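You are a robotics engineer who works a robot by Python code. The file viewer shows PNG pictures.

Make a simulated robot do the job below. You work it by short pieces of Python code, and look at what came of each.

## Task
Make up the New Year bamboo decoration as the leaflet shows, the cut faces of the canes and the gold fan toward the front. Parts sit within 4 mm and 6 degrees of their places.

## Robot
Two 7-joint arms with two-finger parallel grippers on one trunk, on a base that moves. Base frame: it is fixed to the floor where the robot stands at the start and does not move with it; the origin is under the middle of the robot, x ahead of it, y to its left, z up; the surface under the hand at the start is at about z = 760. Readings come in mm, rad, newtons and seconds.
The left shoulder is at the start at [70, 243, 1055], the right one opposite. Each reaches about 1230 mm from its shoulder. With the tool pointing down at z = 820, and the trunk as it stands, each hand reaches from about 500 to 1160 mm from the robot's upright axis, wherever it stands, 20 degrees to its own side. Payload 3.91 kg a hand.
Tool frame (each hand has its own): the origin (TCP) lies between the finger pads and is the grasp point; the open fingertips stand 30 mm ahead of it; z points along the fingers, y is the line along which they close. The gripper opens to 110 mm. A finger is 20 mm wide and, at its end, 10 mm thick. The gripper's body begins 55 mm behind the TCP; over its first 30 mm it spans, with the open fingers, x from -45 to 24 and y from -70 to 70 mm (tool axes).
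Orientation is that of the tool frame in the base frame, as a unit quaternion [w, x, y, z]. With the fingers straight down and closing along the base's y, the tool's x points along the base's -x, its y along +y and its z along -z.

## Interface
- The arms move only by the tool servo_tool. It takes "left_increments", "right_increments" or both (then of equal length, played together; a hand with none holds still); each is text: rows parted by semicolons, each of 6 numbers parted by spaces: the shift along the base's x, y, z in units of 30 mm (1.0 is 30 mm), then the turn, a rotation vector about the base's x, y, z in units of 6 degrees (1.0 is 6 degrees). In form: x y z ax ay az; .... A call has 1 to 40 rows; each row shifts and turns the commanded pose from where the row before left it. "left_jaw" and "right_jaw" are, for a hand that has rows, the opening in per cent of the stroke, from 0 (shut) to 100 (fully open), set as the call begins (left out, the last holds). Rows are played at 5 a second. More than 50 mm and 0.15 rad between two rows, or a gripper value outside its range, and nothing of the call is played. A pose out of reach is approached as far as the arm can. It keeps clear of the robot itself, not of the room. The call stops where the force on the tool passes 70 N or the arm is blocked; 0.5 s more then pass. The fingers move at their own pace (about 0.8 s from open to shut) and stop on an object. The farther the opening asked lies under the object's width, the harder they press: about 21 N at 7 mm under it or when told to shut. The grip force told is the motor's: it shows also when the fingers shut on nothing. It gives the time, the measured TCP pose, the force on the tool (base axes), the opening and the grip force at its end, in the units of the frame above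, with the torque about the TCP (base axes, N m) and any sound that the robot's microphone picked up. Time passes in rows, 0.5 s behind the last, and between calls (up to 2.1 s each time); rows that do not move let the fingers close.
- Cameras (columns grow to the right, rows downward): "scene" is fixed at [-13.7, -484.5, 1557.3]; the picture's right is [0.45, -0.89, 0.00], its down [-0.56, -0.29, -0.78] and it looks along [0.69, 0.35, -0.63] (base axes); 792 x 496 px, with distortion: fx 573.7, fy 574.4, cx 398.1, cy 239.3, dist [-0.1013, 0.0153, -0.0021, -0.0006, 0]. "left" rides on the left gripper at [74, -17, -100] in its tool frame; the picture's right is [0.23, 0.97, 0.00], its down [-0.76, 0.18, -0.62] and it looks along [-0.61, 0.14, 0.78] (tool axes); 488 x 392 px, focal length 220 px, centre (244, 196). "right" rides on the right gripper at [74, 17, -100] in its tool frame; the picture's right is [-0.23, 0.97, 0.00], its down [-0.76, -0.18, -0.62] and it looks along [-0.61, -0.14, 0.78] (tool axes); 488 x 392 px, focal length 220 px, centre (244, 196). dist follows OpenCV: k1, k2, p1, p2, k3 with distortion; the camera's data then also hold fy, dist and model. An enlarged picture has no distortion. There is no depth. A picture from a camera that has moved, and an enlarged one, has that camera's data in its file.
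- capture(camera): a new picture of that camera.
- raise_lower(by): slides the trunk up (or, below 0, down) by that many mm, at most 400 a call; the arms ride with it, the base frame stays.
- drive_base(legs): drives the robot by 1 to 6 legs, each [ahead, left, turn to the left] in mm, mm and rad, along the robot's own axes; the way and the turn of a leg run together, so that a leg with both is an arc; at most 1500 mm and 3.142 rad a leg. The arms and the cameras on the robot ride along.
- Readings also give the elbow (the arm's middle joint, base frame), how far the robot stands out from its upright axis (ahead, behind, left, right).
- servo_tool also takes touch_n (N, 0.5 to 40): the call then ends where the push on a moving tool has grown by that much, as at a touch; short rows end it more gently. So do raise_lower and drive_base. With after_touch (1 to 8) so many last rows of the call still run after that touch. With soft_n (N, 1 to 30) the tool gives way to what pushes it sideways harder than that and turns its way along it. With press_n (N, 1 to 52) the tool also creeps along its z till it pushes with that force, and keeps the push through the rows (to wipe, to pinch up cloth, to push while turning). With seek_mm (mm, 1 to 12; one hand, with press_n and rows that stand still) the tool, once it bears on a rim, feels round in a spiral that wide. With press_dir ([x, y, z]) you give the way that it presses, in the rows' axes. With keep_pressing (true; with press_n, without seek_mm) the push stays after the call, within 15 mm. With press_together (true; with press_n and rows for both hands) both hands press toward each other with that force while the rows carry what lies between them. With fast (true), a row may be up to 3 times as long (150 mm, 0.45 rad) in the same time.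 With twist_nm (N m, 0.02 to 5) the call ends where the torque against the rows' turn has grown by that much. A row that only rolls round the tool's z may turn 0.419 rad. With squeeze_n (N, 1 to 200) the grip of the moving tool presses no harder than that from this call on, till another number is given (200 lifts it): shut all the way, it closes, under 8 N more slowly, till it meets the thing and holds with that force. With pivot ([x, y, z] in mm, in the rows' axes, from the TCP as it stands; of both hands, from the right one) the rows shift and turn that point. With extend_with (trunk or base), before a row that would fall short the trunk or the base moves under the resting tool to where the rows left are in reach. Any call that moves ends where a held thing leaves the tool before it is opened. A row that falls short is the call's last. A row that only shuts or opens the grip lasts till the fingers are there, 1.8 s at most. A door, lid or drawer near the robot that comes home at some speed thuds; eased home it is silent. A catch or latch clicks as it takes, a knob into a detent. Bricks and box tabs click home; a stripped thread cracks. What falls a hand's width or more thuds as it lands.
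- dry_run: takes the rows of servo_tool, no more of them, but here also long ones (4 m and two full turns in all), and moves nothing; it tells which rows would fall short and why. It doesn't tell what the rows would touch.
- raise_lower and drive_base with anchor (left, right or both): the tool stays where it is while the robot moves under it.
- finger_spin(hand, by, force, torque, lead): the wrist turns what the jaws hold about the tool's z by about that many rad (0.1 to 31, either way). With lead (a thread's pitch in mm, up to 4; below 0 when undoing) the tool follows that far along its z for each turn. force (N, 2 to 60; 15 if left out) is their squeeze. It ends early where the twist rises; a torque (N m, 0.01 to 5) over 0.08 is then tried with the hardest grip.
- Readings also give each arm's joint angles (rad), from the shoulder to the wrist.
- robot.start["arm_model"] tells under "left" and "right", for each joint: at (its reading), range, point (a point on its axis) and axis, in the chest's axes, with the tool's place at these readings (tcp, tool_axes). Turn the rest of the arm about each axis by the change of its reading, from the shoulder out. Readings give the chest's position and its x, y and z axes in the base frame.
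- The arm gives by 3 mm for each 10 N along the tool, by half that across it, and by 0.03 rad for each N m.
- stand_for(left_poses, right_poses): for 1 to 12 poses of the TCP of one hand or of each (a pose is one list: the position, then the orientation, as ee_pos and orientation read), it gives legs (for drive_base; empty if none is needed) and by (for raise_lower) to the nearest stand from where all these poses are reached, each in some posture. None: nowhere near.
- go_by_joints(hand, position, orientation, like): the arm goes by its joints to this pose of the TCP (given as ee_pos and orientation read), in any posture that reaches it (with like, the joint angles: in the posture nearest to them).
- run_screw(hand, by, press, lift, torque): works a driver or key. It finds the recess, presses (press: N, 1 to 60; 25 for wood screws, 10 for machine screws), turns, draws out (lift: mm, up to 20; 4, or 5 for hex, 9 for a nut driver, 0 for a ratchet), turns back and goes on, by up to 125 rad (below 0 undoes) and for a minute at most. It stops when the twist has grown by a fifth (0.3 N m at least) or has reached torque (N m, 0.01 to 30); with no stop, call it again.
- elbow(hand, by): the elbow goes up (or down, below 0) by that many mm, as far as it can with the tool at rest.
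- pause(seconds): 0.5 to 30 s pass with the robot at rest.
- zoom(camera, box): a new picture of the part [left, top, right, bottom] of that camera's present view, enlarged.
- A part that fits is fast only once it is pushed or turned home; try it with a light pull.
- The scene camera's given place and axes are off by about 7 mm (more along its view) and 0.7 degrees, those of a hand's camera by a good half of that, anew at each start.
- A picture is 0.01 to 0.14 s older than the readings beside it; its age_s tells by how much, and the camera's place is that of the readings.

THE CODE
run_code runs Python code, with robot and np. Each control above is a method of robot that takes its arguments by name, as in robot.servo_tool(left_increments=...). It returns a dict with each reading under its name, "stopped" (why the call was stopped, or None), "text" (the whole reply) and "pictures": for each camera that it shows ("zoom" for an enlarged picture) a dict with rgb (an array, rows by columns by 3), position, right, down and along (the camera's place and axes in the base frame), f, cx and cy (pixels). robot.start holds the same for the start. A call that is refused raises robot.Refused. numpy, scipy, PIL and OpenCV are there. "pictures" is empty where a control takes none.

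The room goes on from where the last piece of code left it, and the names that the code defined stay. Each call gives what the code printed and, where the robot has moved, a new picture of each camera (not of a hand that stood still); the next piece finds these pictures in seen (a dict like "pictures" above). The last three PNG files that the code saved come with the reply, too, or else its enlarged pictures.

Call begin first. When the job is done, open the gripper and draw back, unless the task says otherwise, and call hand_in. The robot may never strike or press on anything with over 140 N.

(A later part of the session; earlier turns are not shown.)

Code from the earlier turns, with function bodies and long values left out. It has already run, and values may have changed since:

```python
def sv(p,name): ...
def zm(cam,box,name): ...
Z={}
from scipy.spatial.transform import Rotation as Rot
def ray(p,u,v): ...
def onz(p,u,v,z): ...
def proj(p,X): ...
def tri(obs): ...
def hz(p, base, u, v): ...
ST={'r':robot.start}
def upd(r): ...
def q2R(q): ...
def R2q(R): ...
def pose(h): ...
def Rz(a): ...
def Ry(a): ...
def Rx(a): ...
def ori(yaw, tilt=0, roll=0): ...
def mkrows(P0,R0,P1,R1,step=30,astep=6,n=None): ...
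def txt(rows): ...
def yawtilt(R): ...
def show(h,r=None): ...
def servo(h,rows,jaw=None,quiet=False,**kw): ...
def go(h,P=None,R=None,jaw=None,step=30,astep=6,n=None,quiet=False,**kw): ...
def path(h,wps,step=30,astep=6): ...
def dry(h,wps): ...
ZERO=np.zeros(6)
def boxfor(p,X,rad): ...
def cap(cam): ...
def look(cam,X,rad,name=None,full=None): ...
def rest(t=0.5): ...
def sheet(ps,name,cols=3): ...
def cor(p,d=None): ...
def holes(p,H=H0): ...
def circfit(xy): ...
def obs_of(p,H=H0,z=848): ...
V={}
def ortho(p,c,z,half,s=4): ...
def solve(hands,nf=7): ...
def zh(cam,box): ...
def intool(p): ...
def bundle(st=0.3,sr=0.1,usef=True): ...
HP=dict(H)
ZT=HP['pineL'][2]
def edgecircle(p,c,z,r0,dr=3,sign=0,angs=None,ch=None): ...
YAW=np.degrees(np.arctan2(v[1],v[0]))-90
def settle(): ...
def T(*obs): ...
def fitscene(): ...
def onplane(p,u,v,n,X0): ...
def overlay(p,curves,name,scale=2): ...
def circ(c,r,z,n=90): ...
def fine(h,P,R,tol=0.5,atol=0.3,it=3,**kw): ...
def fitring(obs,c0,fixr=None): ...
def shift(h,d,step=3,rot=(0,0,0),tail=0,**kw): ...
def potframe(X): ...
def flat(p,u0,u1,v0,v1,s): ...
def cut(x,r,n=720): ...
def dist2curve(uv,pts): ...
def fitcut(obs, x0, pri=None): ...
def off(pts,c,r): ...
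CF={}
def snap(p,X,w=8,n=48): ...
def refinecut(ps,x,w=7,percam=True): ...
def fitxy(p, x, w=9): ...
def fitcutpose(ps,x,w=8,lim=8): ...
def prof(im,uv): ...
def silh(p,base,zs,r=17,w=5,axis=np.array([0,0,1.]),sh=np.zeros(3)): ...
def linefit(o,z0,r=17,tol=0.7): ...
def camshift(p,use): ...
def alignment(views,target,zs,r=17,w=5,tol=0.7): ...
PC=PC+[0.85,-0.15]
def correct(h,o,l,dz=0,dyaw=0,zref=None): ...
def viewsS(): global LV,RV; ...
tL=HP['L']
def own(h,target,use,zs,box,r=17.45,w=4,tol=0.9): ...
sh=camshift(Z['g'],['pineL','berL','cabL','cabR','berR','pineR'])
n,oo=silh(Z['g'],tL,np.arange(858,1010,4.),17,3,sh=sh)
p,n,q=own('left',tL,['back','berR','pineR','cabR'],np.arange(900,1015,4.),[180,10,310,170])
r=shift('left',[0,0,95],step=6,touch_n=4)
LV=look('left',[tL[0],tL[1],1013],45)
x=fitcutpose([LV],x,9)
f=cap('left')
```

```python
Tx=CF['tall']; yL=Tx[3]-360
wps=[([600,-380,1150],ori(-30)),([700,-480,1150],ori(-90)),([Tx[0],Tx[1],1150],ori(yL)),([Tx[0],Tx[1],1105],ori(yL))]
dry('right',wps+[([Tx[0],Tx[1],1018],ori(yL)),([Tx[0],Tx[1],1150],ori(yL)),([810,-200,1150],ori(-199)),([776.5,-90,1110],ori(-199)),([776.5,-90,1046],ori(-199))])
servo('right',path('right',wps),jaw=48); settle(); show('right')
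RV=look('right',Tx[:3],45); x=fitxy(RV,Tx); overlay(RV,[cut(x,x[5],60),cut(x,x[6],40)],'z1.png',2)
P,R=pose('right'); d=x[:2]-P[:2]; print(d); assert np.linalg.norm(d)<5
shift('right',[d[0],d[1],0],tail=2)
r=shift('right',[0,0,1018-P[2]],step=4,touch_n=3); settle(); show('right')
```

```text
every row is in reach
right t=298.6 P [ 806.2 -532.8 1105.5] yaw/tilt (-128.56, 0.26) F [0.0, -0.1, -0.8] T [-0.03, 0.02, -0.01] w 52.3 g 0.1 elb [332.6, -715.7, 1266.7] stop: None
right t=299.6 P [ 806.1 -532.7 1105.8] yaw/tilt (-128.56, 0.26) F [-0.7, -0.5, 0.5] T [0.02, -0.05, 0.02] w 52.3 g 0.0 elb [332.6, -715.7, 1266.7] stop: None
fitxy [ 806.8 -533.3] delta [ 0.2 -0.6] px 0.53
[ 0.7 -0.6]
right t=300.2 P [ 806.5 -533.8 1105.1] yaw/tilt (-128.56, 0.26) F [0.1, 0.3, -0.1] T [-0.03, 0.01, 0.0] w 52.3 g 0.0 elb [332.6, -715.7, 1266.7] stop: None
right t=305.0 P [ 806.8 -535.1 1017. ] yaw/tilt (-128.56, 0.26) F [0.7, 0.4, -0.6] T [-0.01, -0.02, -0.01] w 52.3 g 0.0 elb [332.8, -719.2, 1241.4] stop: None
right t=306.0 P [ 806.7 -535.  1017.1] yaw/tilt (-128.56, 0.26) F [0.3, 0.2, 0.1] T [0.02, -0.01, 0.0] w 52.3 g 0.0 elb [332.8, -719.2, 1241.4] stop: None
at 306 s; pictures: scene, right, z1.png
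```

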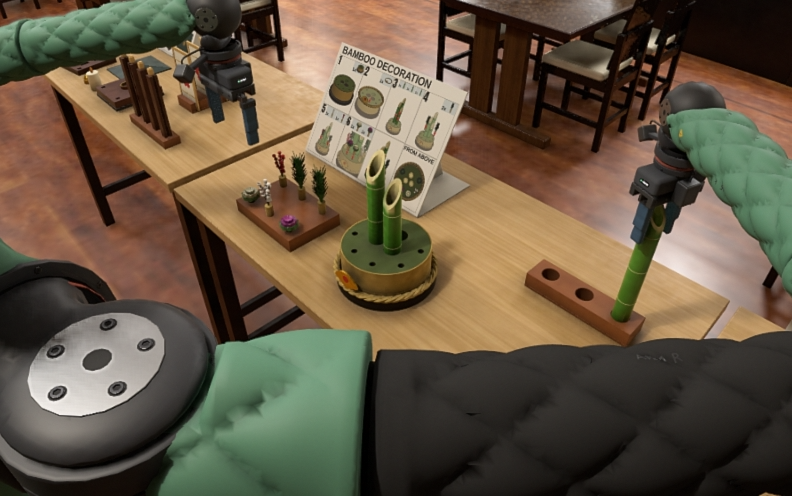

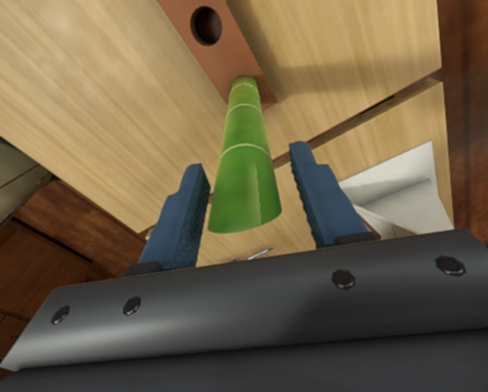

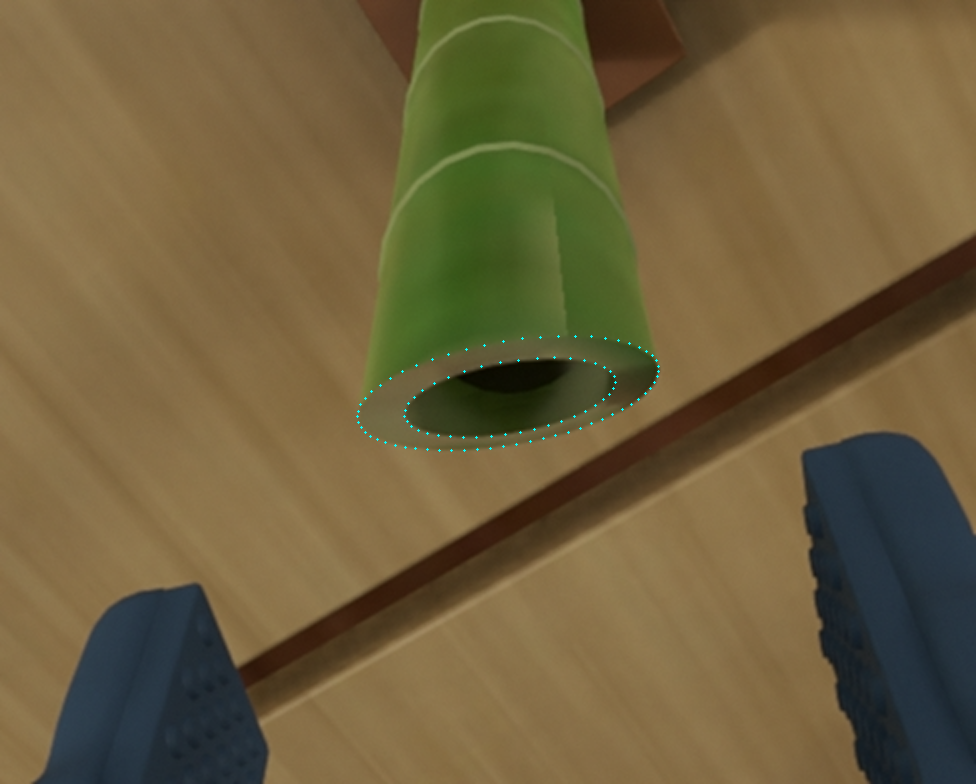

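```python
shift('right',[0,1.0,0],tail=2)
servo('right',[ZERO]*7,jaw=0); settle(); show('right'); GT=pose('right')
r=shift('right',[0,0,45],step=3,touch_n=6); assert not r['stopped']
tB=HP['back']; RT=ori(-199)
wps=[([806,-533,1140],ori(yL)),([830,-220,1140],RT),([tB[0]+10,tB[1]-5,1130],RT),([tB[0],tB[1],1107],RT)]
servo('right',path('right',wps,18,5)); settle(); show('right')
wps=[([800,170,1060],ori(-80,15)),([865,135,965],ori(-109,40))]
dry('left',wps); servo('left',path('left',wps,25,6)); settle(); show('left')
Z['g']=zm('scene',[330,150,450,275],'z2.png'); LV=look('left',tB+[0,0,45],85,'z3.png')
```

```text
right t=306.7 P [ 807.4 -532.1 1016. ] yaw/tilt (-128.56, 0.26) F [-0.2, 0.0, 0.1] T [0.03, 0.01, 0.02] w 52.3 g 0.1 elb [332.8, -719.2, 1241.4] stop: None
right t=308.7 P [ 807.6 -532.1 1016. ] yaw/tilt (-128.56, 0.23) F [0.0, -0.2, 0.1] T [-0.06, -0.06, 0.01] w 33.5 g 21.4 elb [332.8, -719.2, 1241.4] stop: None
right t=309.7 P [ 807.6 -532.1 1016. ] yaw/tilt (-128.56, 0.23) F [-0.8, -0.1, -0.6] T [-0.01, -0.05, 0.03] w 33.0 g 21.3 elb [332.8, -719.2, 1241.4] stop: None
right t=313.1 P [ 807.8 -533.1 1060.6] yaw/tilt (-128.56, 0.23) F [0.3, 0.0, -0.7] T [-0.02, -0.01, 0.02] w 33.0 g 21.1 elb [332.3, -715.8, 1254.2] stop: None
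right t=320.7 P [ 775.7  -89.5 1108.7] yaw/tilt (161.0, 0.16) F [0.3, 0.4, -0.9] T [-0.01, 0.02, 0.02] w 33.0 g 21.1 elb [526.1, -530.6, 1291.5] stop: None
right t=321.7 P [ 775.6  -89.5 1108.7] yaw/tilt (161.0, 0.16) F [0.0, 0.5, 0.1] T [0.04, 0.01, -0.04] w 33.0 g 20.7 elb [526.1, -530.6, 1291.5] stop: None
every row is in reach
left t=326.4 P [865.4 132.5 964. ] yaw/tilt (-108.8, 39.99) F [0.0, -0.1, -0.3] T [-0.04, 0.02, 0.02] w 109.7 g 0.1 elb [490.6, 542.7, 1075.0] stop: None
left t=327.4 P [865.2 132.8 964.2] yaw/tilt (-108.8, 39.99) F [-0.1, -1.1, 0.2] T [-0.01, 0.03, 0.03] w 109.7 g 0.1 elb [490.6, 542.7, 1075.0] stop: None
at 327 s; pictures: scene, right, left, z2.png, z3.png
```

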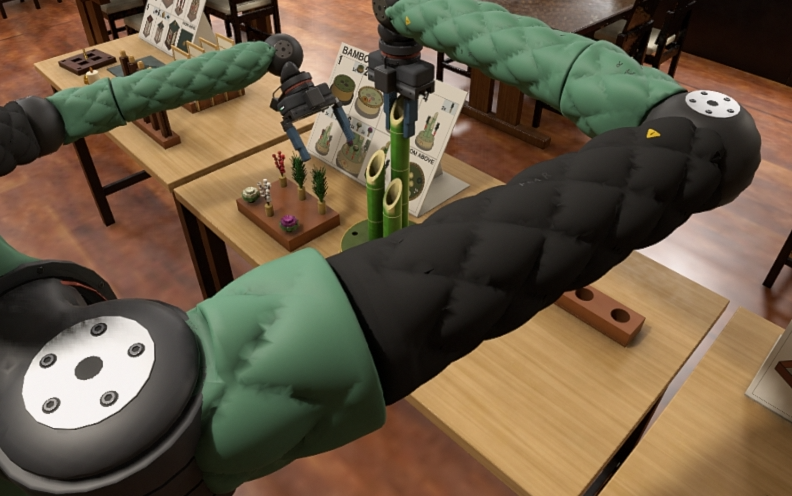

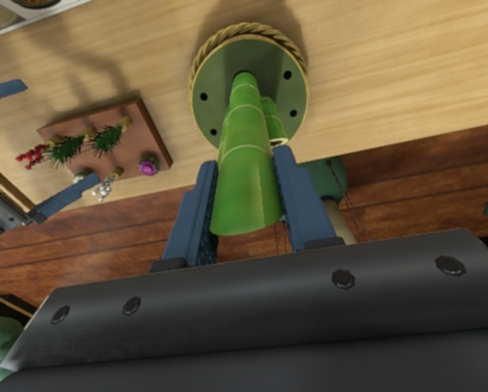

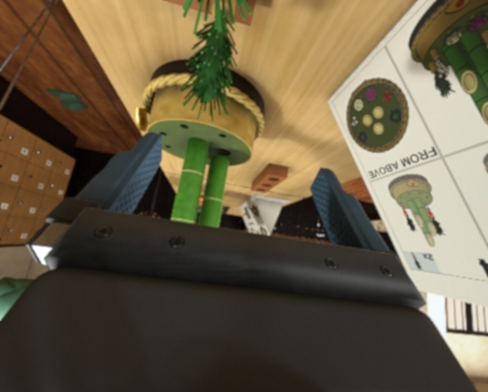

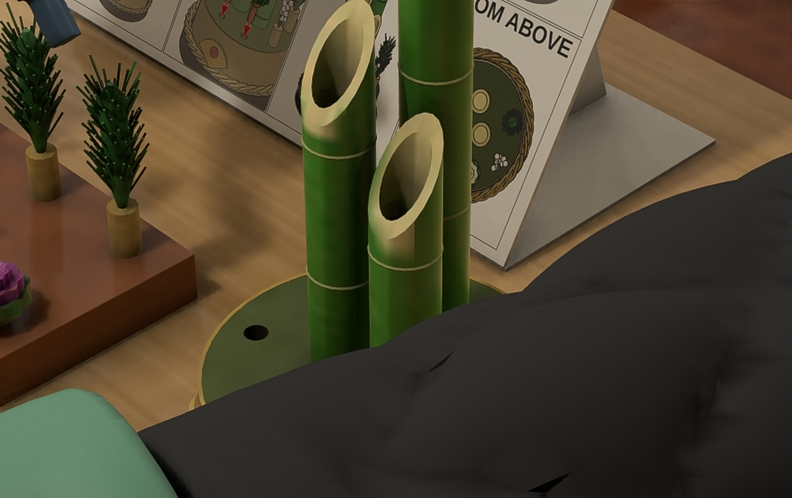

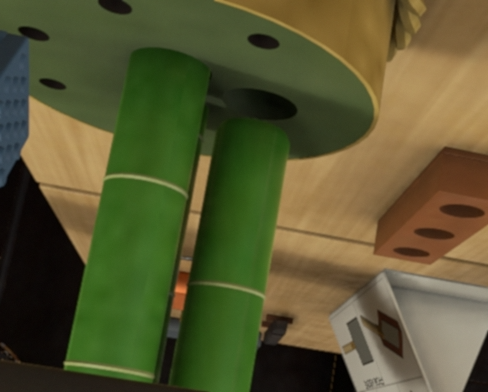

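```python
def measT():
    global LV
    LV=look('left',tB+[0,0,45],85,'z3.png')
    sh=camshift(LV,['pineL','berL','cabL','cabR']); n1,oo=silh(LV,tB,np.arange(866,965,3.),17,4,sh=sh); q1,cnt,rr,sd=linefit(oo,ZT,17,0.6); print(' left n',np.round(n1,2).tolist(),q1[0],np.degrees(q1[1]),cnt,rr,sd)
    p,n2,q2=own('right',tB,['berR','pineR','pineL','berL'],np.arange(870,1060,4.),[185,30,310,160]); sv(p,'z2.png')
    X=np.linalg.solve(np.array([n1[:2],n2[:2]]),np.array([q1,q2])); print('foot',np.round(X[:,0],2).tolist(),'lean',np.round(np.degrees(X[:,1]),2).tolist()); return X[:,0],X[:,1]
o,l=measT()
n,oo=silh(Z['g'],tB,np.arange(1000,1060,5.),17,3); print(n,oo.round(2).tolist())
```

```text
camshift [[1.9, 1.9], [2.2, 1.8], [2.6, 2.1], [2.7, 2.5]]
 left n [0.95, -0.31, 0.0] 0.1271453316897237 -0.13924787609194483 29 16.75 0.03
camshift [[2.1, -0.0], [1.9, -0.0], [1.9, -0.3], [2.0, -0.3]]
 own n [-0.51, -0.86, 0.0] off 1.24 slope -0.17 39 17.6 0.04
foot [-0.28, -1.28] lean [-0.07, 0.24]
[-0.4  0.9  0. ] [[1000.0, 0.22, 17.02], [1005.0, 0.22, 17.32], [1010.0, 0.2, 17.05], [1015.0, 1.2, 17.65], [1020.0, 0.37, 16.88], [1025.0, 0.37, 16.83], [1030.0, 0.4, 16.9], [1035.0, -0.48, 17.82]]
at 327 s; pictures: z3.png, z2.png
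```

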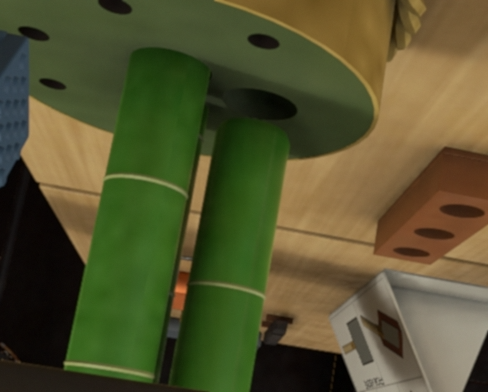

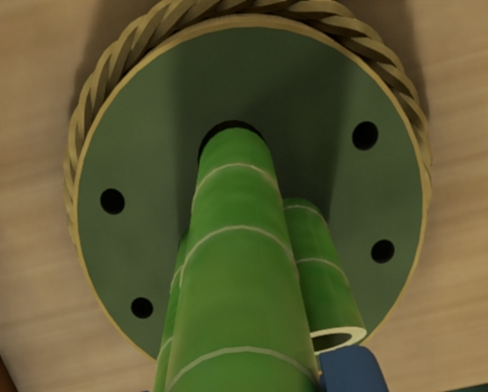

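```python
correct('right',o,l*0.5,dz=-8); settle(); o,l=measT()
if np.linalg.norm(o)>0.9:
    correct('right',o,l*0); settle(); o,l=measT()
assert np.linalg.norm(o)<1.5
r=shift('right',[0,0,-24],step=1.5,touch_n=5); settle(); show('right')
if not r['stopped']:
    r=shift('right',[0,0,-38],step=1.5,touch_n=5); settle(); show('right')
print('rise',pose('right')[0][2]-GT[0][2])
LV=look('left',tB+[0,0,45],85,'z3.png')
```

```text
right t=329.3 P [ 774.5  -90.1 1100.1] yaw/tilt (161.0, 0.16) F [0.7, 0.4, -0.8] T [-0.01, 0.01, 0.0] w 33.0 g 21.0 elb [523.1, -531.2, 1284.4] stop: None
camshift [[1.9, 2.0], [2.2, 1.9], [2.6, 2.3], [2.7, 2.6]]
 left n [0.95, -0.31, 0.0] -0.09222198159881557 -0.07677586098589641 26 16.83 0.02
camshift [[0.9, 1.3], [0.8, 1.3], [0.7, 1.2], [0.7, 1.3]]
 own n [-0.49, -0.87, 0.0] off -0.24 slope -0.25 40 17.52 0.06
foot [-0.01, 0.28] lean [0.01, 0.28]
right t=333.8 P [ 776.2  -90.2 1076.8] yaw/tilt (161.0, 0.16) F [0.9, 0.4, -0.8] T [-0.03, -0.02, -0.02] w 33.0 g 21.1 elb [525.8, -532.4, 1273.2] stop: None
right t=334.8 P [ 776.3  -90.1 1076.8] yaw/tilt (161.0, 0.16) F [-0.4, 0.5, -0.9] T [0.0, -0.02, 0.01] w 33.0 g 21.0 elb [525.8, -532.4, 1273.2] stop: None
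right t=340.1 P [ 775.2  -90.3 1044.8] yaw/tilt (161.0, 0.16) F [0.2, -0.5, -1.3] T [-0.01, 0.0, -0.03] w 33.0 g 20.4 elb [526.9, -531.4, 1261.6] stop: stopped in row 24 (right hand): the force on the tool changed by as much as was asked; the commanded pose now lies on the row's line, as far along as the tool got
right t=341.1 P [ 775.   -90.3 1045. ] yaw/tilt (161.0, 0.16) F [0.0, 0.1, -1.5] T [0.03, 0.02, -0.01] w 33.0 g 21.1 elb [526.9, -531.4, 1261.6] stop: None
rise 29.0
at 341 s; pictures: scene, right, z2.png, z3.png
```

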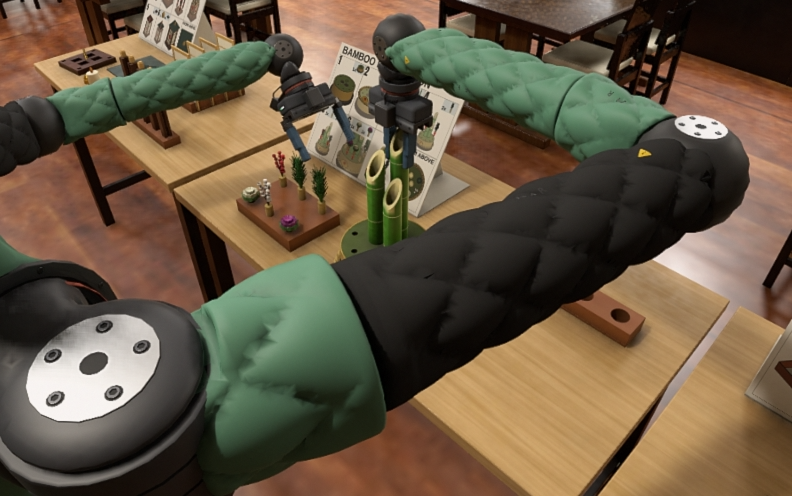

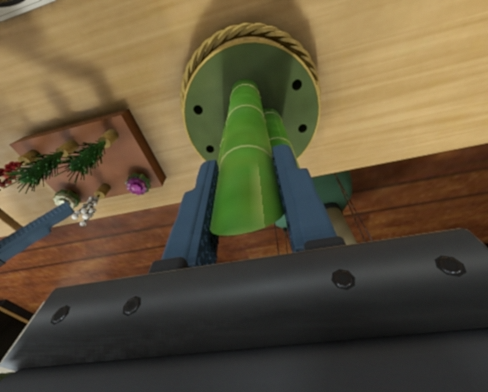

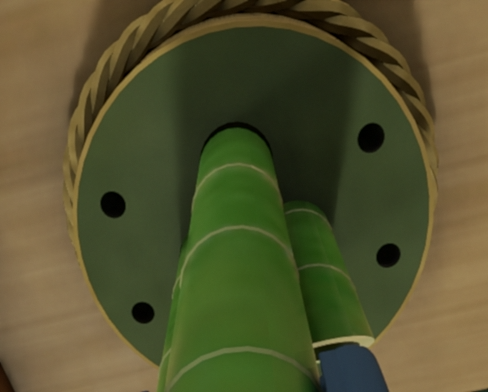

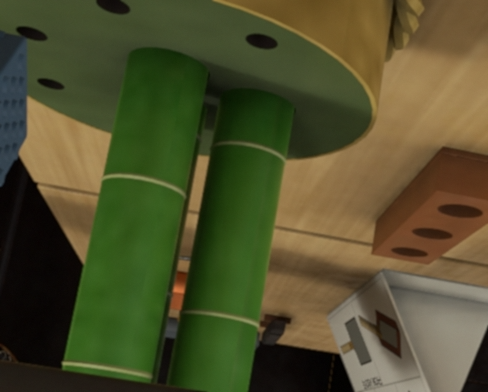

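```python
servo('right',[ZERO]*5,jaw=45)
r=shift('right',[0,0,100],step=6,touch_n=4); settle()
RV=look('right',[tB[0],tB[1],1061],45)
x=np.r_[tB[:2],1061,161,1.49,17,11.86]; x=fitcutpose([RV],x,9); overlay(RV,[cut(x,17,60),cut(x,11.86,40)],'z1.png',2)
servo('right',path('right',[([770,-230,1160],ori(-170)),([660,-400,1080],ori(-90)),([640,-420,1020],ori(-19))],30,7),jaw=100); settle()
Z['c3']=zm('scene',[345,115,435,225],'z2.png')
for nm,z in (('back',1061),('L',1013),('R',974)):
    fitcutpose([Z['c3']],np.r_[HP[nm][:2],z,161,1.49,17,11.86],6)
Z['rack2']=zm('scene',[228,142,348,255],'z3.png')
```

```text
right t=342.6 P [ 775.5  -89.2 1045. ] yaw/tilt (161.0, 0.16) F [-0.1, -0.2, -0.8] T [-0.01, -0.02, 0.01] w 49.5 g 0.0 elb [529.1, -533.5, 1262.3] stop: None
right t=347.0 P [ 775.4  -89.6 1145.4] yaw/tilt (161.0, 0.16) F [1.0, 0.0, 0.1] T [0.01, 0.0, 0.0] w 49.5 g 0.1 elb [524.1, -529.3, 1307.0] stop: None
cutpose [775.17, -90.71, 1059.94, 160.63] delta [-1.3 -0.4 -1.1 -0.4] px 0.25
right t=354.6 P [ 641.  -420.8 1017.6] yaw/tilt (-19.11, 0.47) F [-0.1, -0.1, 0.7] T [0.0, 0.02, 0.01] w 110.0 g 0.2 elb [260.1, -751.9, 1238.6] stop: None
cutpose [775.41, -90.0, 1059.29, 160.86] delta [-1.1  0.3 -1.7 -0.1] px 0.06
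cutpose [745.61, -56.12, 1013.53, 161.46] delta [-0.   0.7  0.5  0.5] px 0.03
cutpose [731.65, -97.67, 973.99, 161.35] delta [ 0.1 -0.  -0.   0.3] px 0.01
at 356 s; pictures: scene, right, z1.png, z2.png, z3.png
```

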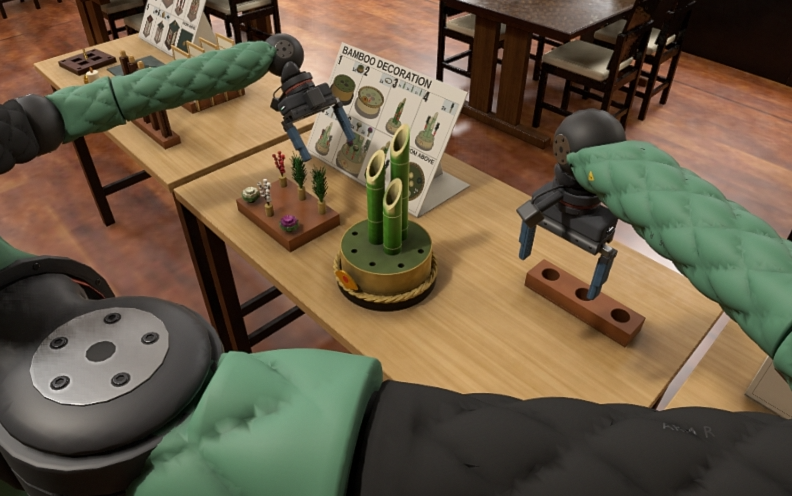

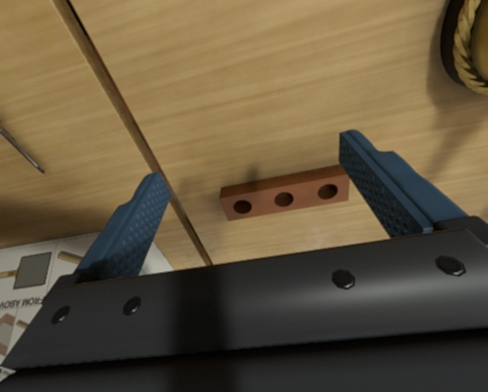

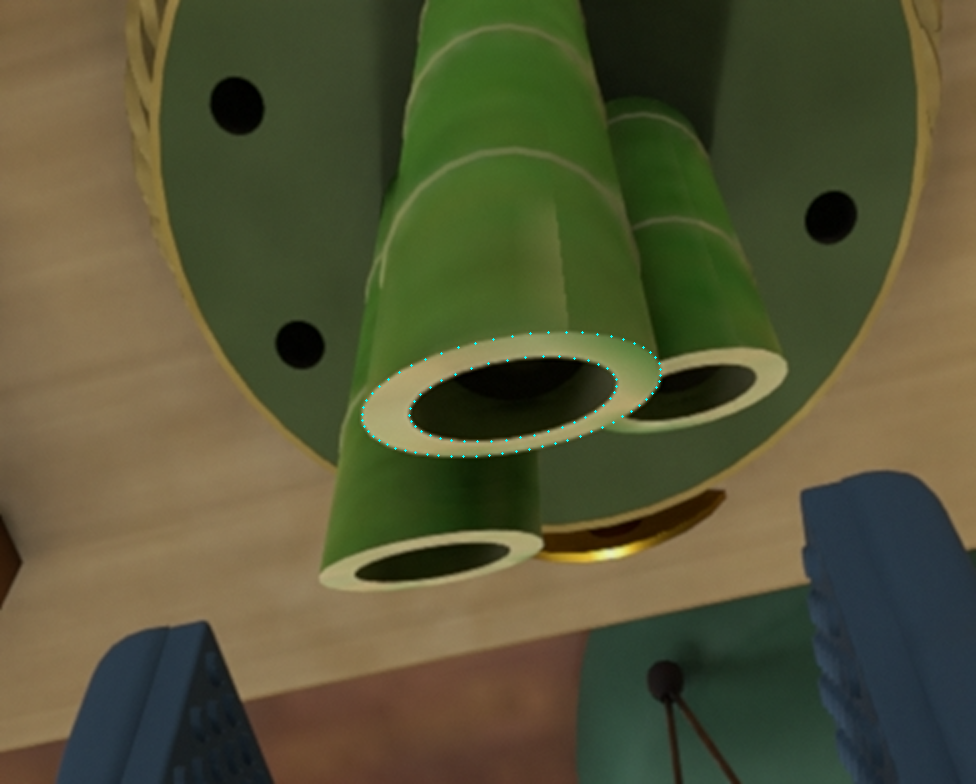

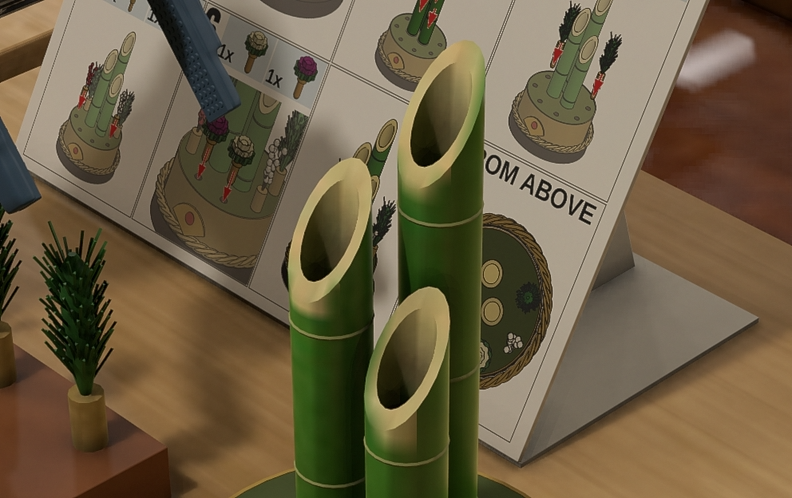

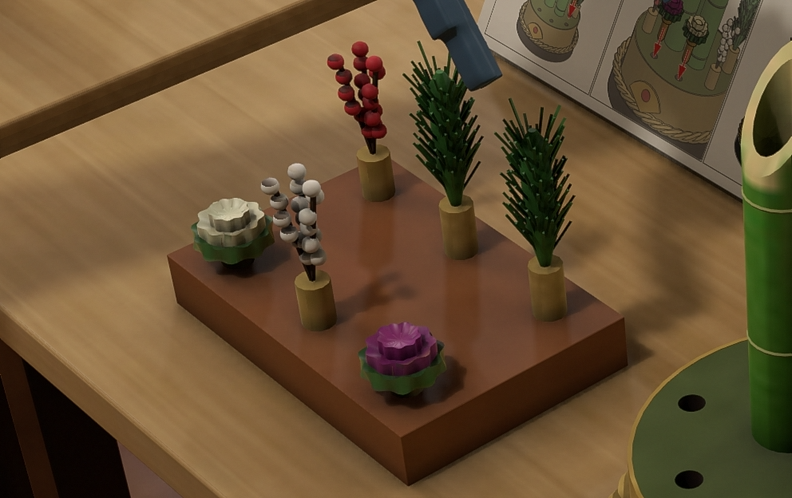

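```python
servo('left',path('left',[([830,170,1020],ori(-80,20)),([780,225,990],ori(-19,0))],25,6)); settle()
V['s2']=look('left',[810,215,820],125,'z1.png')
servo('left',path('left',[([660,260,930],ori(-19,35))],25,6)); settle()
V['s3']=look('left',[810,215,830],125,'z2.png')
```

```text
left t=360.2 P [779.6 226.3 989. ] yaw/tilt (-19.11, 0.16) F [-0.5, -0.1, 0.4] T [0.01, -0.02, 0.02] w 109.7 g 0.1 elb [454.9, 616.3, 1157.1] stop: None
left t=362.9 P [658.8 260.4 932.1] yaw/tilt (-18.83, 34.81) F [-0.2, 0.7, 0.4] T [0.0, 0.03, -0.01] w 109.7 g 0.0 elb [292.8, 722.6, 1129.9] stop: None
at 364 s; pictures: scene, left, z1.png, z2.png
```

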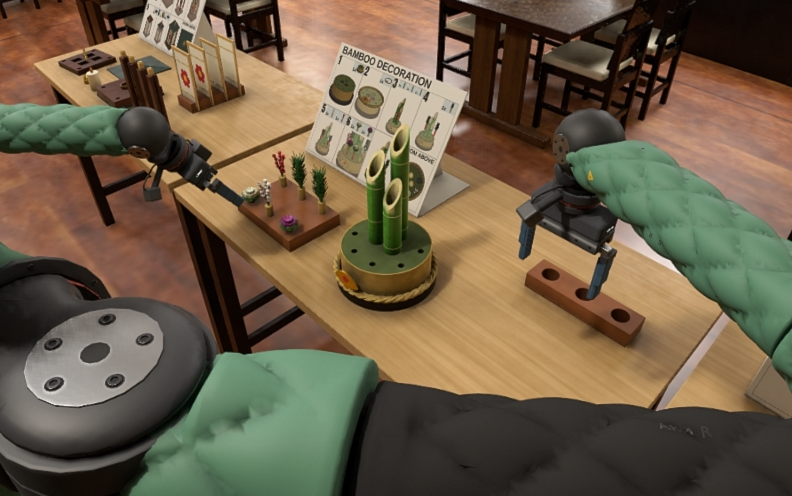

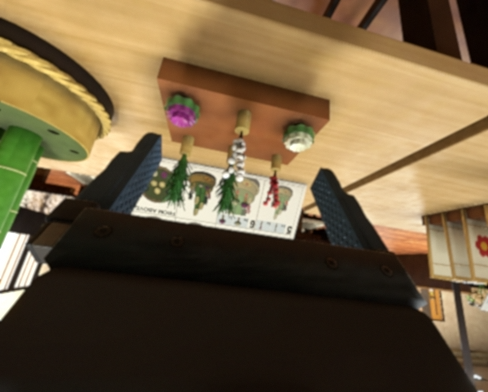

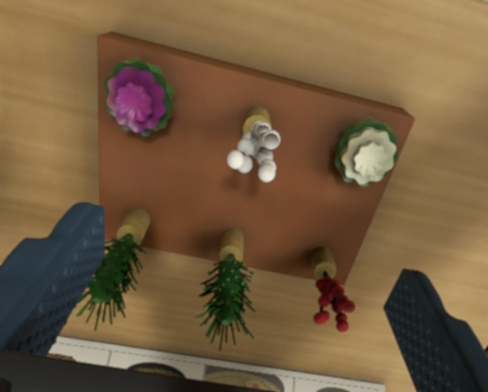

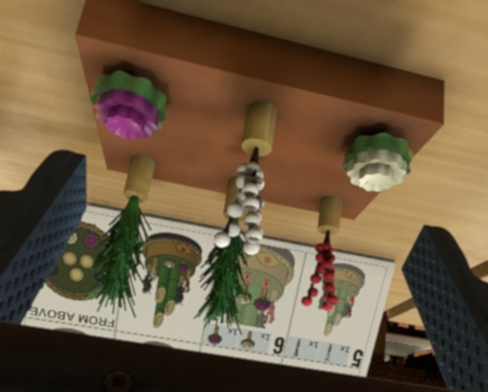

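```python
zr=Z['rack2']
c1=T((zr,402,436),(V['s2'],97,37),(V['s3'],76,37)); c2=T((zr,167,256),(V['s2'],414,118),(V['s3'],443,123)); c3=T((zr,624,317),(V['s3'],106,168)); print(c1,c2,c3)
ZR=np.mean([c1[0][2],c2[0][2],c3[0][2]]); print(ZR)
SPR={}
SPR['pineA']=T((zr,546,262),(V['s3'],137,195),(V['s2'],129,236))
SPR['pineB']=T((zr,456,202),(V['s2'],231,255))
SPR['red']=T((zr,374,152),(V['s3'],328,229),(V['s2'],325,272))
SPR['white']=T((zr,313,279),(V['s3'],256,147))
SPR['purple']=T((zr,402,334),(V['s2'],131,103),(V['s3'],131,126))
SPR['cream']=T((zr,229,208),(V['s2'],373,161),(V['s3'],379,179))
for k,v in SPR.items(): print(k,v,potframe(v[0]))
sc2=cor(zr)
print('pine top',hz(sc2,SPR['pineA'][0],535,118),hz(sc2,SPR['pineA'][0],512,100),'berry top',hz(sc2,SPR['red'][0],360,42),hz(sc2,SPR['white'][0],296,165))
print('collar w',np.linalg.norm(onz(sc2,528,262,SPR['pineA'][0][2])-onz(sc2,564,262,SPR['pineA'][0][2])),'cab w',np.linalg.norm(onz(sc2,359,364,805)-onz(sc2,447,364,805)))
servo('left',path('left',[([655,255,860],ori(-19,50))],20,6)); settle(); f=cap('left')
a=look('left',SPR['purple'][0]-[0,0,12],32,None,f); b=look('left',SPR['cream'][0]-[0,0,12],32,None,f); c=look('left',SPR['white'][0]+[0,0,15],55,None,f)
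V['cabP'],V['cabC'],V['wh']=a,b,c
sheet([a['rgb'][::-1,::-1],b['rgb'][::-1,::-1],c['rgb'][::-1,::-1]],'z1.png',3)
```

```text
(array([711.6, 138. , 792.8]), [0.9, 0.5, 1.1]) (array([777.8, 334.9, 792.9]), [0.7, 0.3, 0.4]) (array([841.3,  92.5, 793.2]), [0.1, 0.1])
792.9514516385475
pineA (array([828.8, 129.5, 822.6]), [0.9, 0.7, 0.9]) [ 12.6 224.7]
pineB (array([851.8, 199.9, 823.7]), [0.7, 0.7]) [ 11.5 298.8]
red (array([876.8, 270.3, 819.4]), [0.4, 0.4, 0.3]) [ 12.3 373.5]
white (array([767.8, 228.6, 819.3]), [0.3, 0.3]) [-77.2 298.6]
purple (array([745.1, 158.5, 823.3]), [0.9, 2.4, 2.5]) [-75.9 224.9]
cream (array([793.6, 301.5, 823. ]), [0.6, 0.3, 0.5]) [-76.5 375.9]
pine top [829.9 128.  908.4] [823.9 136.1 919.5] berry top [877.5 269.5 887.6] [768.5 227.9 886.8]
collar w 18.185654683416526 cab w 43.11579630935236
left t=365.0 P [655.6 255.4 859.6] yaw/tilt (-18.89, 50.11) F [0.5, 0.5, 0.5] T [0.0, 0.0, 0.01] w 109.7 g 0.1 elb [258.9, 725.2, 1082.4] stop: None
at 366 s; pictures: scene, left, z1.png
```

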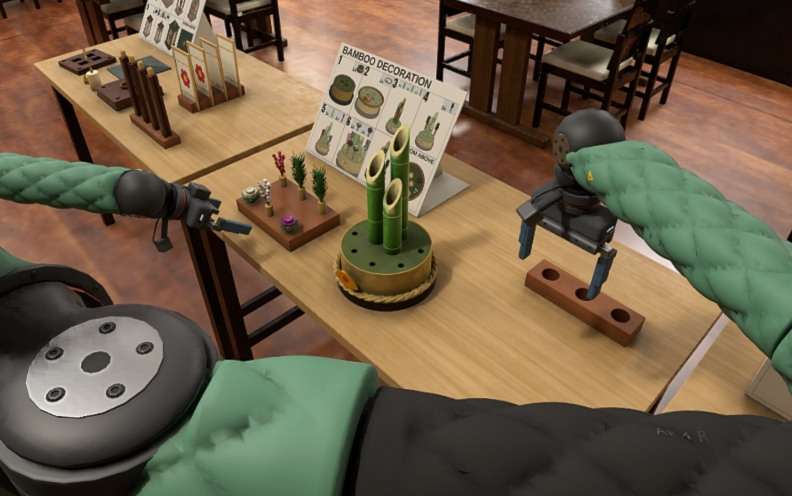

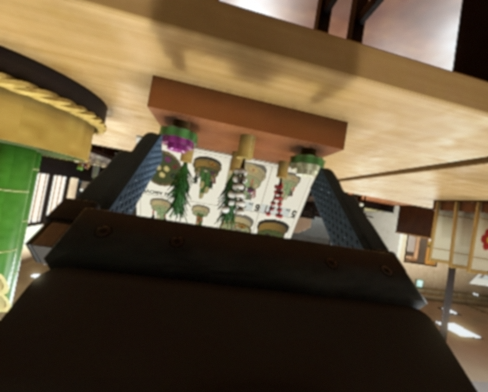

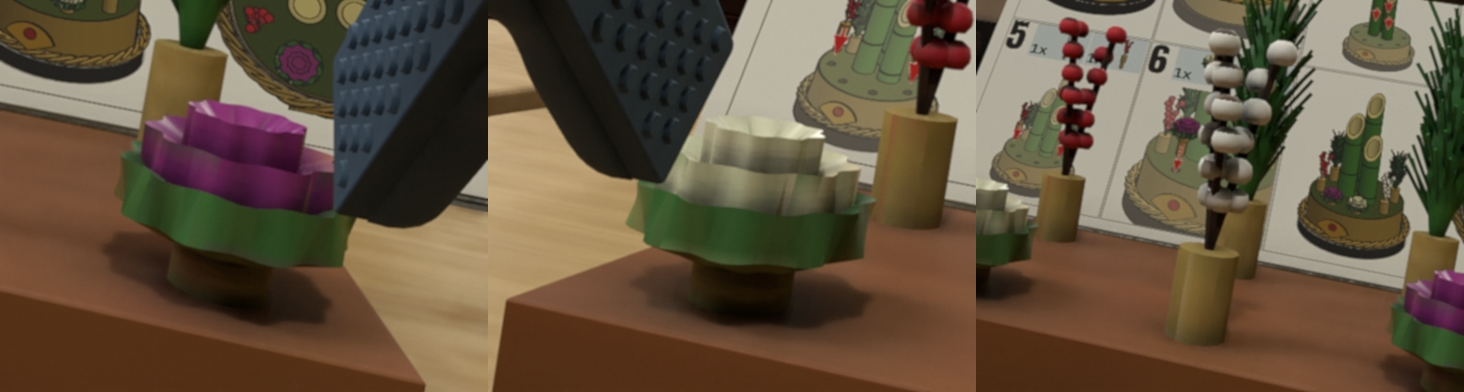

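```python
def B(px,py,z): return np.r_[PC+Rz(YAW)[:2,:2]@[px,py],z]
SP0={k:np.r_[v[0][:2],ZR] for k,v in SPR.items()}
SP0['purple']=B(-77,224.5,ZR); SP0['cream']=B(-76.8,374,ZR)
WHERE=dict(SP0)
SHAPE={'pine':[(0,30,9),(30,45,12),(45,127,22)],'ber':[(0,26,9),(26,40,7),(40,95,16)],'cab':[(0,9,9),(9,18,22),(18,24,17),(24,30,11)]}
KIND=dict(pineA='pine',pineB='pine',red='ber',white='ber',purple='cab',cream='cab')
def sd_cyl(X,c,z0,z1,r):
    a=np.linalg.norm(X[:,:2]-c[:2],axis=1)-r; b=np.maximum(z0-X[:,2],X[:,2]-z1)
    return np.minimum(np.maximum(a,b),0)+np.hypot(np.maximum(a,0),np.maximum(b,0))
def sd_box(Y,lo,hi):
    q=np.maximum(np.array(lo)-Y,Y-np.array(hi)); return np.minimum(q.max(1),0)+np.linalg.norm(np.maximum(q,0),axis=1)
LA=np.array([954.4,-49.1,761]); LB=np.array([1076.2,345.6,761]); lex=(LB-LA)/np.linalg.norm(LB-LA); ley=np.array([1100,-94.1,1017.3])-LA; LH=np.linalg.norm(ley); ley/=LH; lez=np.cross(lex,ley)
def scene_d(X,skip=()):
    D={}
    D['pot']=np.minimum(sd_cyl(X,PC,760,ZT,90),sd_cyl(X,PC,760,798,107))
    Y=np.c_[(X[:,:2]-PC)@Rz(YAW)[:2,:2],X[:,2]]
    D['fan']=sd_box(Y,[-107,-33,795],[-102,33,836]); D['rack']=sd_box(Y,[-102,194,760],[38,404,ZR]); D['table']=sd_box(Y,[-170,-620,700],[450,1500,762])
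    for nm,z in (('back',1085),('L',1039),('R',1000)): D['cane'+nm]=sd_cyl(X,HP[nm],ZT,z,17.5)
    D['leaflet']=sd_box((X-LA)@np.stack([lex,ley,lez],1),[0,0,-3],[414,LH,3])
    for k,c in WHERE.items():
        if k in skip or c is None: continue
        D[k]=np.min([sd_cyl(X,c,c[2]+a,c[2]+b,r) for a,b,r in SHAPE[KIND[k]]],0)
    return D
def boxpts(lo,hi,s=4):
    g=[np.linspace(a,b,max(2,int((b-a)/s)+1)) for a,b in zip(lo,hi)]; P=np.stack(np.meshgrid(*g,indexing='ij'),-1).reshape(-1,3)
    return P[((P==lo)|(P==hi)).any(1)]
def handparts(h,w):
    sy=17 if h=='right' else -17
    F=[boxpts(np.array(lo,float),np.array(hi,float),2.5) for lo,hi in [([-10,w/2,2],[10,w/2+11,30]),([-12,w/2,-55],[12,w/2+15,2])]]; F=np.vstack(F); F=np.vstack([F,F*[1,-1,1]])
    return {'finger':(F,0),'body':(boxpts(np.array([-24,-70,-100.]),np.array([24,70,-55.])),0),'box':(np.vstack([boxpts(np.array([-46,-26,-90.]),np.array([-24,26,-58.])),boxpts(np.array([-53,-26,-120.]),np.array([-24,26,-85.]))]),0),
      'cam':(np.array([[84,sy*1.1,-113],[60,sy*.7,-122]]),26),'flange':(np.array([[0,0,-125],[0,0,-150.]]),44),'wrist':(np.array([[0,0,-190.]]),56)}
def clear(h,P,R,w,elb=None,skip=(),top=4,held=None):
    parts={k:(P+X@R.T,r) for k,(X,r) in handparts(h,w).items()}
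    if elb is not None:
        W=P-190*R[:,2]; parts['forearm']=(W+np.linspace(0,1,40)[:,None]*(np.array(elb)-W),55)
    out=[]
    for k,(X,r) in parts.items():
        for o,d in scene_d(X,skip).items():
            if o==held and k=='finger': continue
            out.append((round(float(d.min()-r),1),k,o))
    return sorted(out)[:top]
def gpose(c,head,t,hg,g):
    R=ori(head+YAW,t); return np.array(c)+[0,0,hg]-g*R[:,2],R
PLAN={'pineA':('right',35,57,19,18,'pineR'),'pineB':('left',-18,58,19,18,'pineL'),'white':('right',25,55,18,19,'berR'),'red':('left',-55,55,18,19,'berL'),'cream':('left',0,45,16,25,'cabR'),'purple':('left',-55,45,16,25,'cabL')}
sav=dict(WHERE)
for k in ['pineA','white','pineB','white2','red','cream','purple']:
    kk=k.rstrip('2'); h,hd,t,hg,g,hole=PLAN[kk]; w=50 if KIND[kk]=='cab' else 30
    if k!='white2': print(k,'pick',clear(h,*gpose(SP0[kk],hd,t,hg,g),w,held=kk))
    if k=='white': WHERE[k]=None; continue
    WHERE[kk]=HP[hole]; print(k,'place',clear(h,*gpose(HP[hole],hd,t,hg,g),w-3,held=kk))
WHERE=sav
print(ST['r']['chest position'])
```

```text
pineA pick [(4.1, 'finger', 'rack'), (8.6, 'body', 'purple'), (16.7, 'box', 'pineA'), (19.6, 'finger', 'purple')]
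pineA place [(4.1, 'finger', 'pot'), (9.0, 'finger', 'caneR'), (16.7, 'box', 'pineA'), (17.2, 'finger', 'caneback')]
white pick [(3.5, 'finger', 'rack'), (16.0, 'finger', 'purple'), (21.3, 'box', 'white'), (23.7, 'finger', 'cream')]
pineB pick [(4.2, 'finger', 'rack'), (10.9, 'body', 'red'), (17.8, 'body', 'cream'), (17.8, 'cam', 'rack')]
pineB place [(4.2, 'finger', 'pot'), (4.5, 'finger', 'caneL'), (10.0, 'body', 'caneL'), (13.1, 'box', 'caneL')]
white2 place [(3.5, 'finger', 'pot'), (5.9, 'finger', 'caneR'), (21.3, 'box', 'white'), (27.3, 'finger', 'pineA')]
red pick [(3.5, 'finger', 'rack'), (16.1, 'body', 'cream'), (21.3, 'box', 'red'), (25.7, 'finger', 'cream')]
red place [(3.5, 'finger', 'pot'), (15.8, 'finger', 'caneL'), (19.0, 'finger', 'pineB'), (21.3, 'box', 'red')]
cream pick [(5.4, 'finger', 'rack'), (36.3, 'finger', 'table'), (62.4, 'body', 'cream'), (68.9, 'box', 'cream')]
cream place [(5.4, 'finger', 'pot'), (17.1, 'finger', 'white'), (29.7, 'finger', 'caneL'), (31.6, 'finger', 'caneR')]
purple pick [(5.4, 'finger', 'rack'), (36.3, 'finger', 'table'), (55.6, 'body', 'rack'), (60.0, 'cam', 'table')]
purple place [(-1.9, 'finger', 'red'), (5.4, 'finger', 'pot'), (9.0, 'finger', 'caneL'), (10.2, 'finger', 'cream')]
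[8.6, -1.0, 1244.2]
at 366 s; pictures: none, as the robot has not moved
```

```python
servo('left',path('left',[([600,330,980],ori(-30,35)),([680,430,1100],ori(-64,15))],30,6))
go('right',[600,-380,1090],ori(0,20))
r=upd(robot.raise_lower(by=-90)); show('left'); show('right')
h,hd,t,hg,g,hole=PLAN['pineA']; PG,RGp=gpose(SP0['pineA'],hd,t,hg,g); print(PG)
PRE=PG-RGp[:,2]*70
wps=[([560,-200,960],ori(10,50)),([620,60,930],RGp),(PRE+[-40,-10,20],RGp)]
dry('right',wps+[(PRE,RGp),(PG,RGp)])
servo('right',path('right',wps,25,6),jaw=32); settle(); show('right'); print(ST['r']['right_joint angles'])
P,R=pose('right'); el=np.array(ST['r']['right_elbow']); print(clear('right',P,R,35,el)); print(clear('right',PG,RGp,35,el+[30,20,-20],held='pineA'))
```

```text
left t=369.7 P [ 680.7  429.6 1098.3] yaw/tilt (-64.28, 15.4) F [-0.3, 0.3, 0.2] T [0.01, 0.0, 0.0] w 109.7 g 0.0 elb [243.1, 756.6, 1219.8] stop: None
right t=371.8 P [ 598.  -380.6 1089. ] yaw/tilt (0.13, 20.39) F [0.0, 0.2, -0.9] T [-0.01, -0.01, -0.01] w 110.0 g 0.1 elb [206.0, -766.5, 1239.7] stop: None
left t=373.4 P [ 679.   429.5 1008.6] yaw/tilt (-64.29, 15.46) F [0.8, 0.1, 0.6] T [0.0, -0.01, -0.03] w 109.7 g 0.1 elb [243.5, 758.2, 1128.4] stop: None
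right t=373.4 P [ 597.7 -382.2  998.7] yaw/tilt (0.13, 20.39) F [0.1, -0.7, -1.0] T [-0.01, 0.01, 0.03] w 110.0 g 0.1 elb [205.6, -765.9, 1155.2] stop: None
[814.3 125.3 821.8]
right hand would fall short: row 2, 3, 4 (row 2: joint 4 at its end (1 is at the shoulder); short by 79.0 mm and 0.227 rad; another posture of the arm reaches the last pose; with extend_with the robot looks for a place from which the rows are in reach)
right t=374.8 P [ 578.6 -273.5  976.8] yaw/tilt (5.88, 37.41) F [0.0, 0.7, 0.6] T [0.02, 0.0, 0.01] w 35.1 g 0.0 elb [261.2, -749.6, 1129.4] stop: None
right t=375.8 P [ 578.5 -273.9  977. ] yaw/tilt (5.84, 37.29) F [0.3, -0.3, 0.1] T [-0.02, 0.01, -0.02] w 35.1 g 0.0 elb [261.2, -749.6, 1129.4] stop: None
[1.398, 1.276, -1.463, 2.522, -2.255, 1.311, -1.918]
[(171.1, 'finger', 'pot'), (177.3, 'finger', 'caneR'), (184.9, 'finger', 'table'), (191.2, 'body', 'caneR')]
[(4.1, 'finger', 'rack'), (8.6, 'body', 'purple'), (16.7, 'box', 'pineA'), (18.2, 'finger', 'purple')]
at 376 s; pictures: scene, right, left
```

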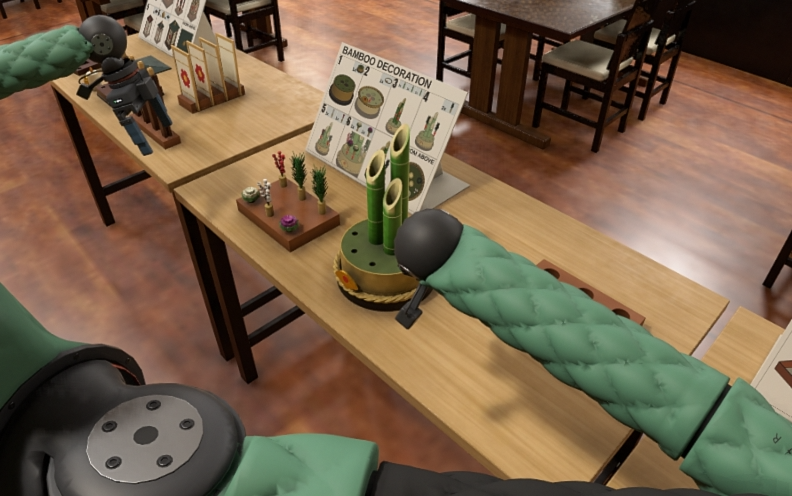

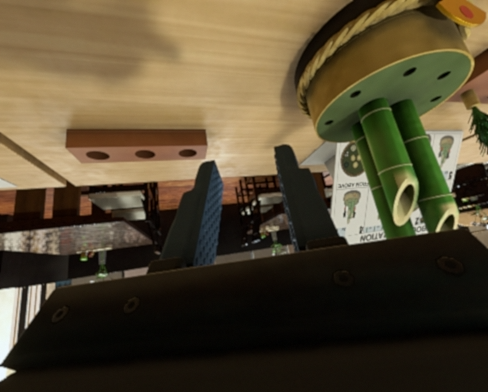

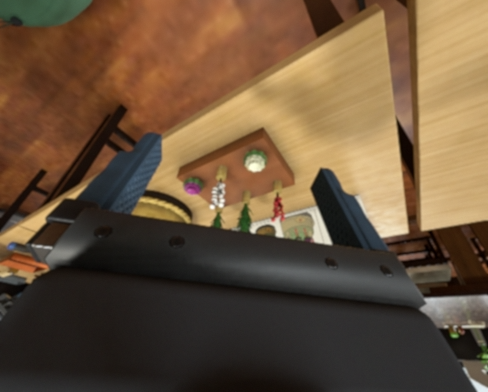

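```python
def elbow_est(h,P,R):
    s=ST['r']; Sh=np.array(s['chest position'])+[61,243 if h=='left' else -243,0]; P0,R0=pose(h); W0=P0-190*R0[:,2]; E0=np.array(s[h+'_elbow'])
    a=np.linalg.norm(E0-Sh); b=np.linalg.norm(E0-W0)
    def fr(W):
        u=(W-Sh)/np.linalg.norm(W-Sh); v=np.cross([0,0,1],u); v/=np.linalg.norm(v); return u,v,np.cross(u,v)
    u,v,w=fr(W0); ang=np.arctan2((E0-Sh)@w,(E0-Sh)@v)
    W=P-190*R[:,2]; u,v,w=fr(W); D=np.linalg.norm(W-Sh); x=(a*a-b*b+D*D)/(2*D); y=np.sqrt(max(0,a*a-x*x))
    return Sh+u*x+y*(np.cos(ang)*v+np.sin(ang)*w)
HELD={'left':None,'right':None}
def check(h,wps,w,held=None):
    P0,R0=pose(h); worst={}
    for P1,R1 in wps:
        rv=Rot.from_matrix(R1@R0.T).as_rotvec(); n=int(max(1,np.linalg.norm(np.array(P1)-P0)/20,np.degrees(np.linalg.norm(rv))/6))
        for s in np.linspace(0,1,n+1)[1:]:
            P=P0+s*(np.array(P1)-P0); R=Rot.from_rotvec(rv*s).as_matrix()@R0
            L=clear(h,P,R,w,elbow_est(h,P,R),top=6,held=held)
            if HELD[h]:
                k,base=HELD[h]; c=P+R@base
                for a,b,r in SHAPE[KIND[k]]+[(-30,0,6)]:
                    X=c+np.linspace(a,b,6)[:,None]*[0,0,1]; X=np.vstack([X+[r*np.cos(q),r*np.sin(q),0] for q in np.arange(0,6.28,.5)])
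                    L+=[(round(float(d.min()),1),'held',o) for o,d in scene_d(X).items()]
            for d,k,o in L: worst[(k,o)]=min(d,worst.get((k,o),1e9))
        P0,R0=np.array(P1,float),R1
    return sorted([(d,)+k for k,d in worst.items()])[:4]
def run(h,wps,jaw=None,step=25,astep=6,minc=8,held=None,**kw):
    w=ST['r'][h+'_width'] if jaw is None else max(jaw*1.1,ST['r'][h+'_width'])
    c=check(h,wps,w,held); print('clear',c); assert c[0][0]>=minc,'clearance'
    P0,R0=pose(h); rows=[]
    for P,R in wps:
        rows+=mkrows(P0,R0,P,R,60,12); P0,R0=np.array(P,float),R
    t=robot.dry_run(**{h+'_increments':txt(rows[:40])})['text']; assert 'every row is in reach' in t,t
    r=servo(h,path(h,wps,step,astep),jaw,quiet=True,**kw); settle(); show(h,r)
    err=np.linalg.norm(pose(h)[0]-wps[-1][0]); assert err<6 and not r['stopped'],err
    return r
wps=[([610,-180,960],ori(10,45)),([600,-40,950],RGp),([640,70,920],RGp),(PRE+[-30,-8,15],RGp)]
run('right',wps); print(ST['r']['right_joint angles'])
print(check('right',[(PRE,RGp),(PG,RGp)],35,'pineA'))
RV=look('right',SP0['pineA']+[0,0,40],70,'z1.png')
```

```text
clear [(30.6, 'finger', 'purple'), (44.8, 'body', 'pot'), (54.2, 'finger', 'pineA'), (57.2, 'finger', 'rack')]
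right t=381.6 P [727.2 100.6 873.8] yaw/tilt (16.46, 57.21) F [-0.6, -0.5, 0.4] T [0.05, -0.02, 0.04] w 35.1 g 0.0 elb [559.3, -442.7, 1037.8] stop: None
[1.34, 0.45, -1.682, 2.056, -2.866, 1.332, -1.618]
[(4.1, 'finger', 'rack'), (8.6, 'body', 'purple'), (16.7, 'box', 'pineA'), (18.2, 'finger', 'purple')]
at 382 s; pictures: scene, right, z1.png
```

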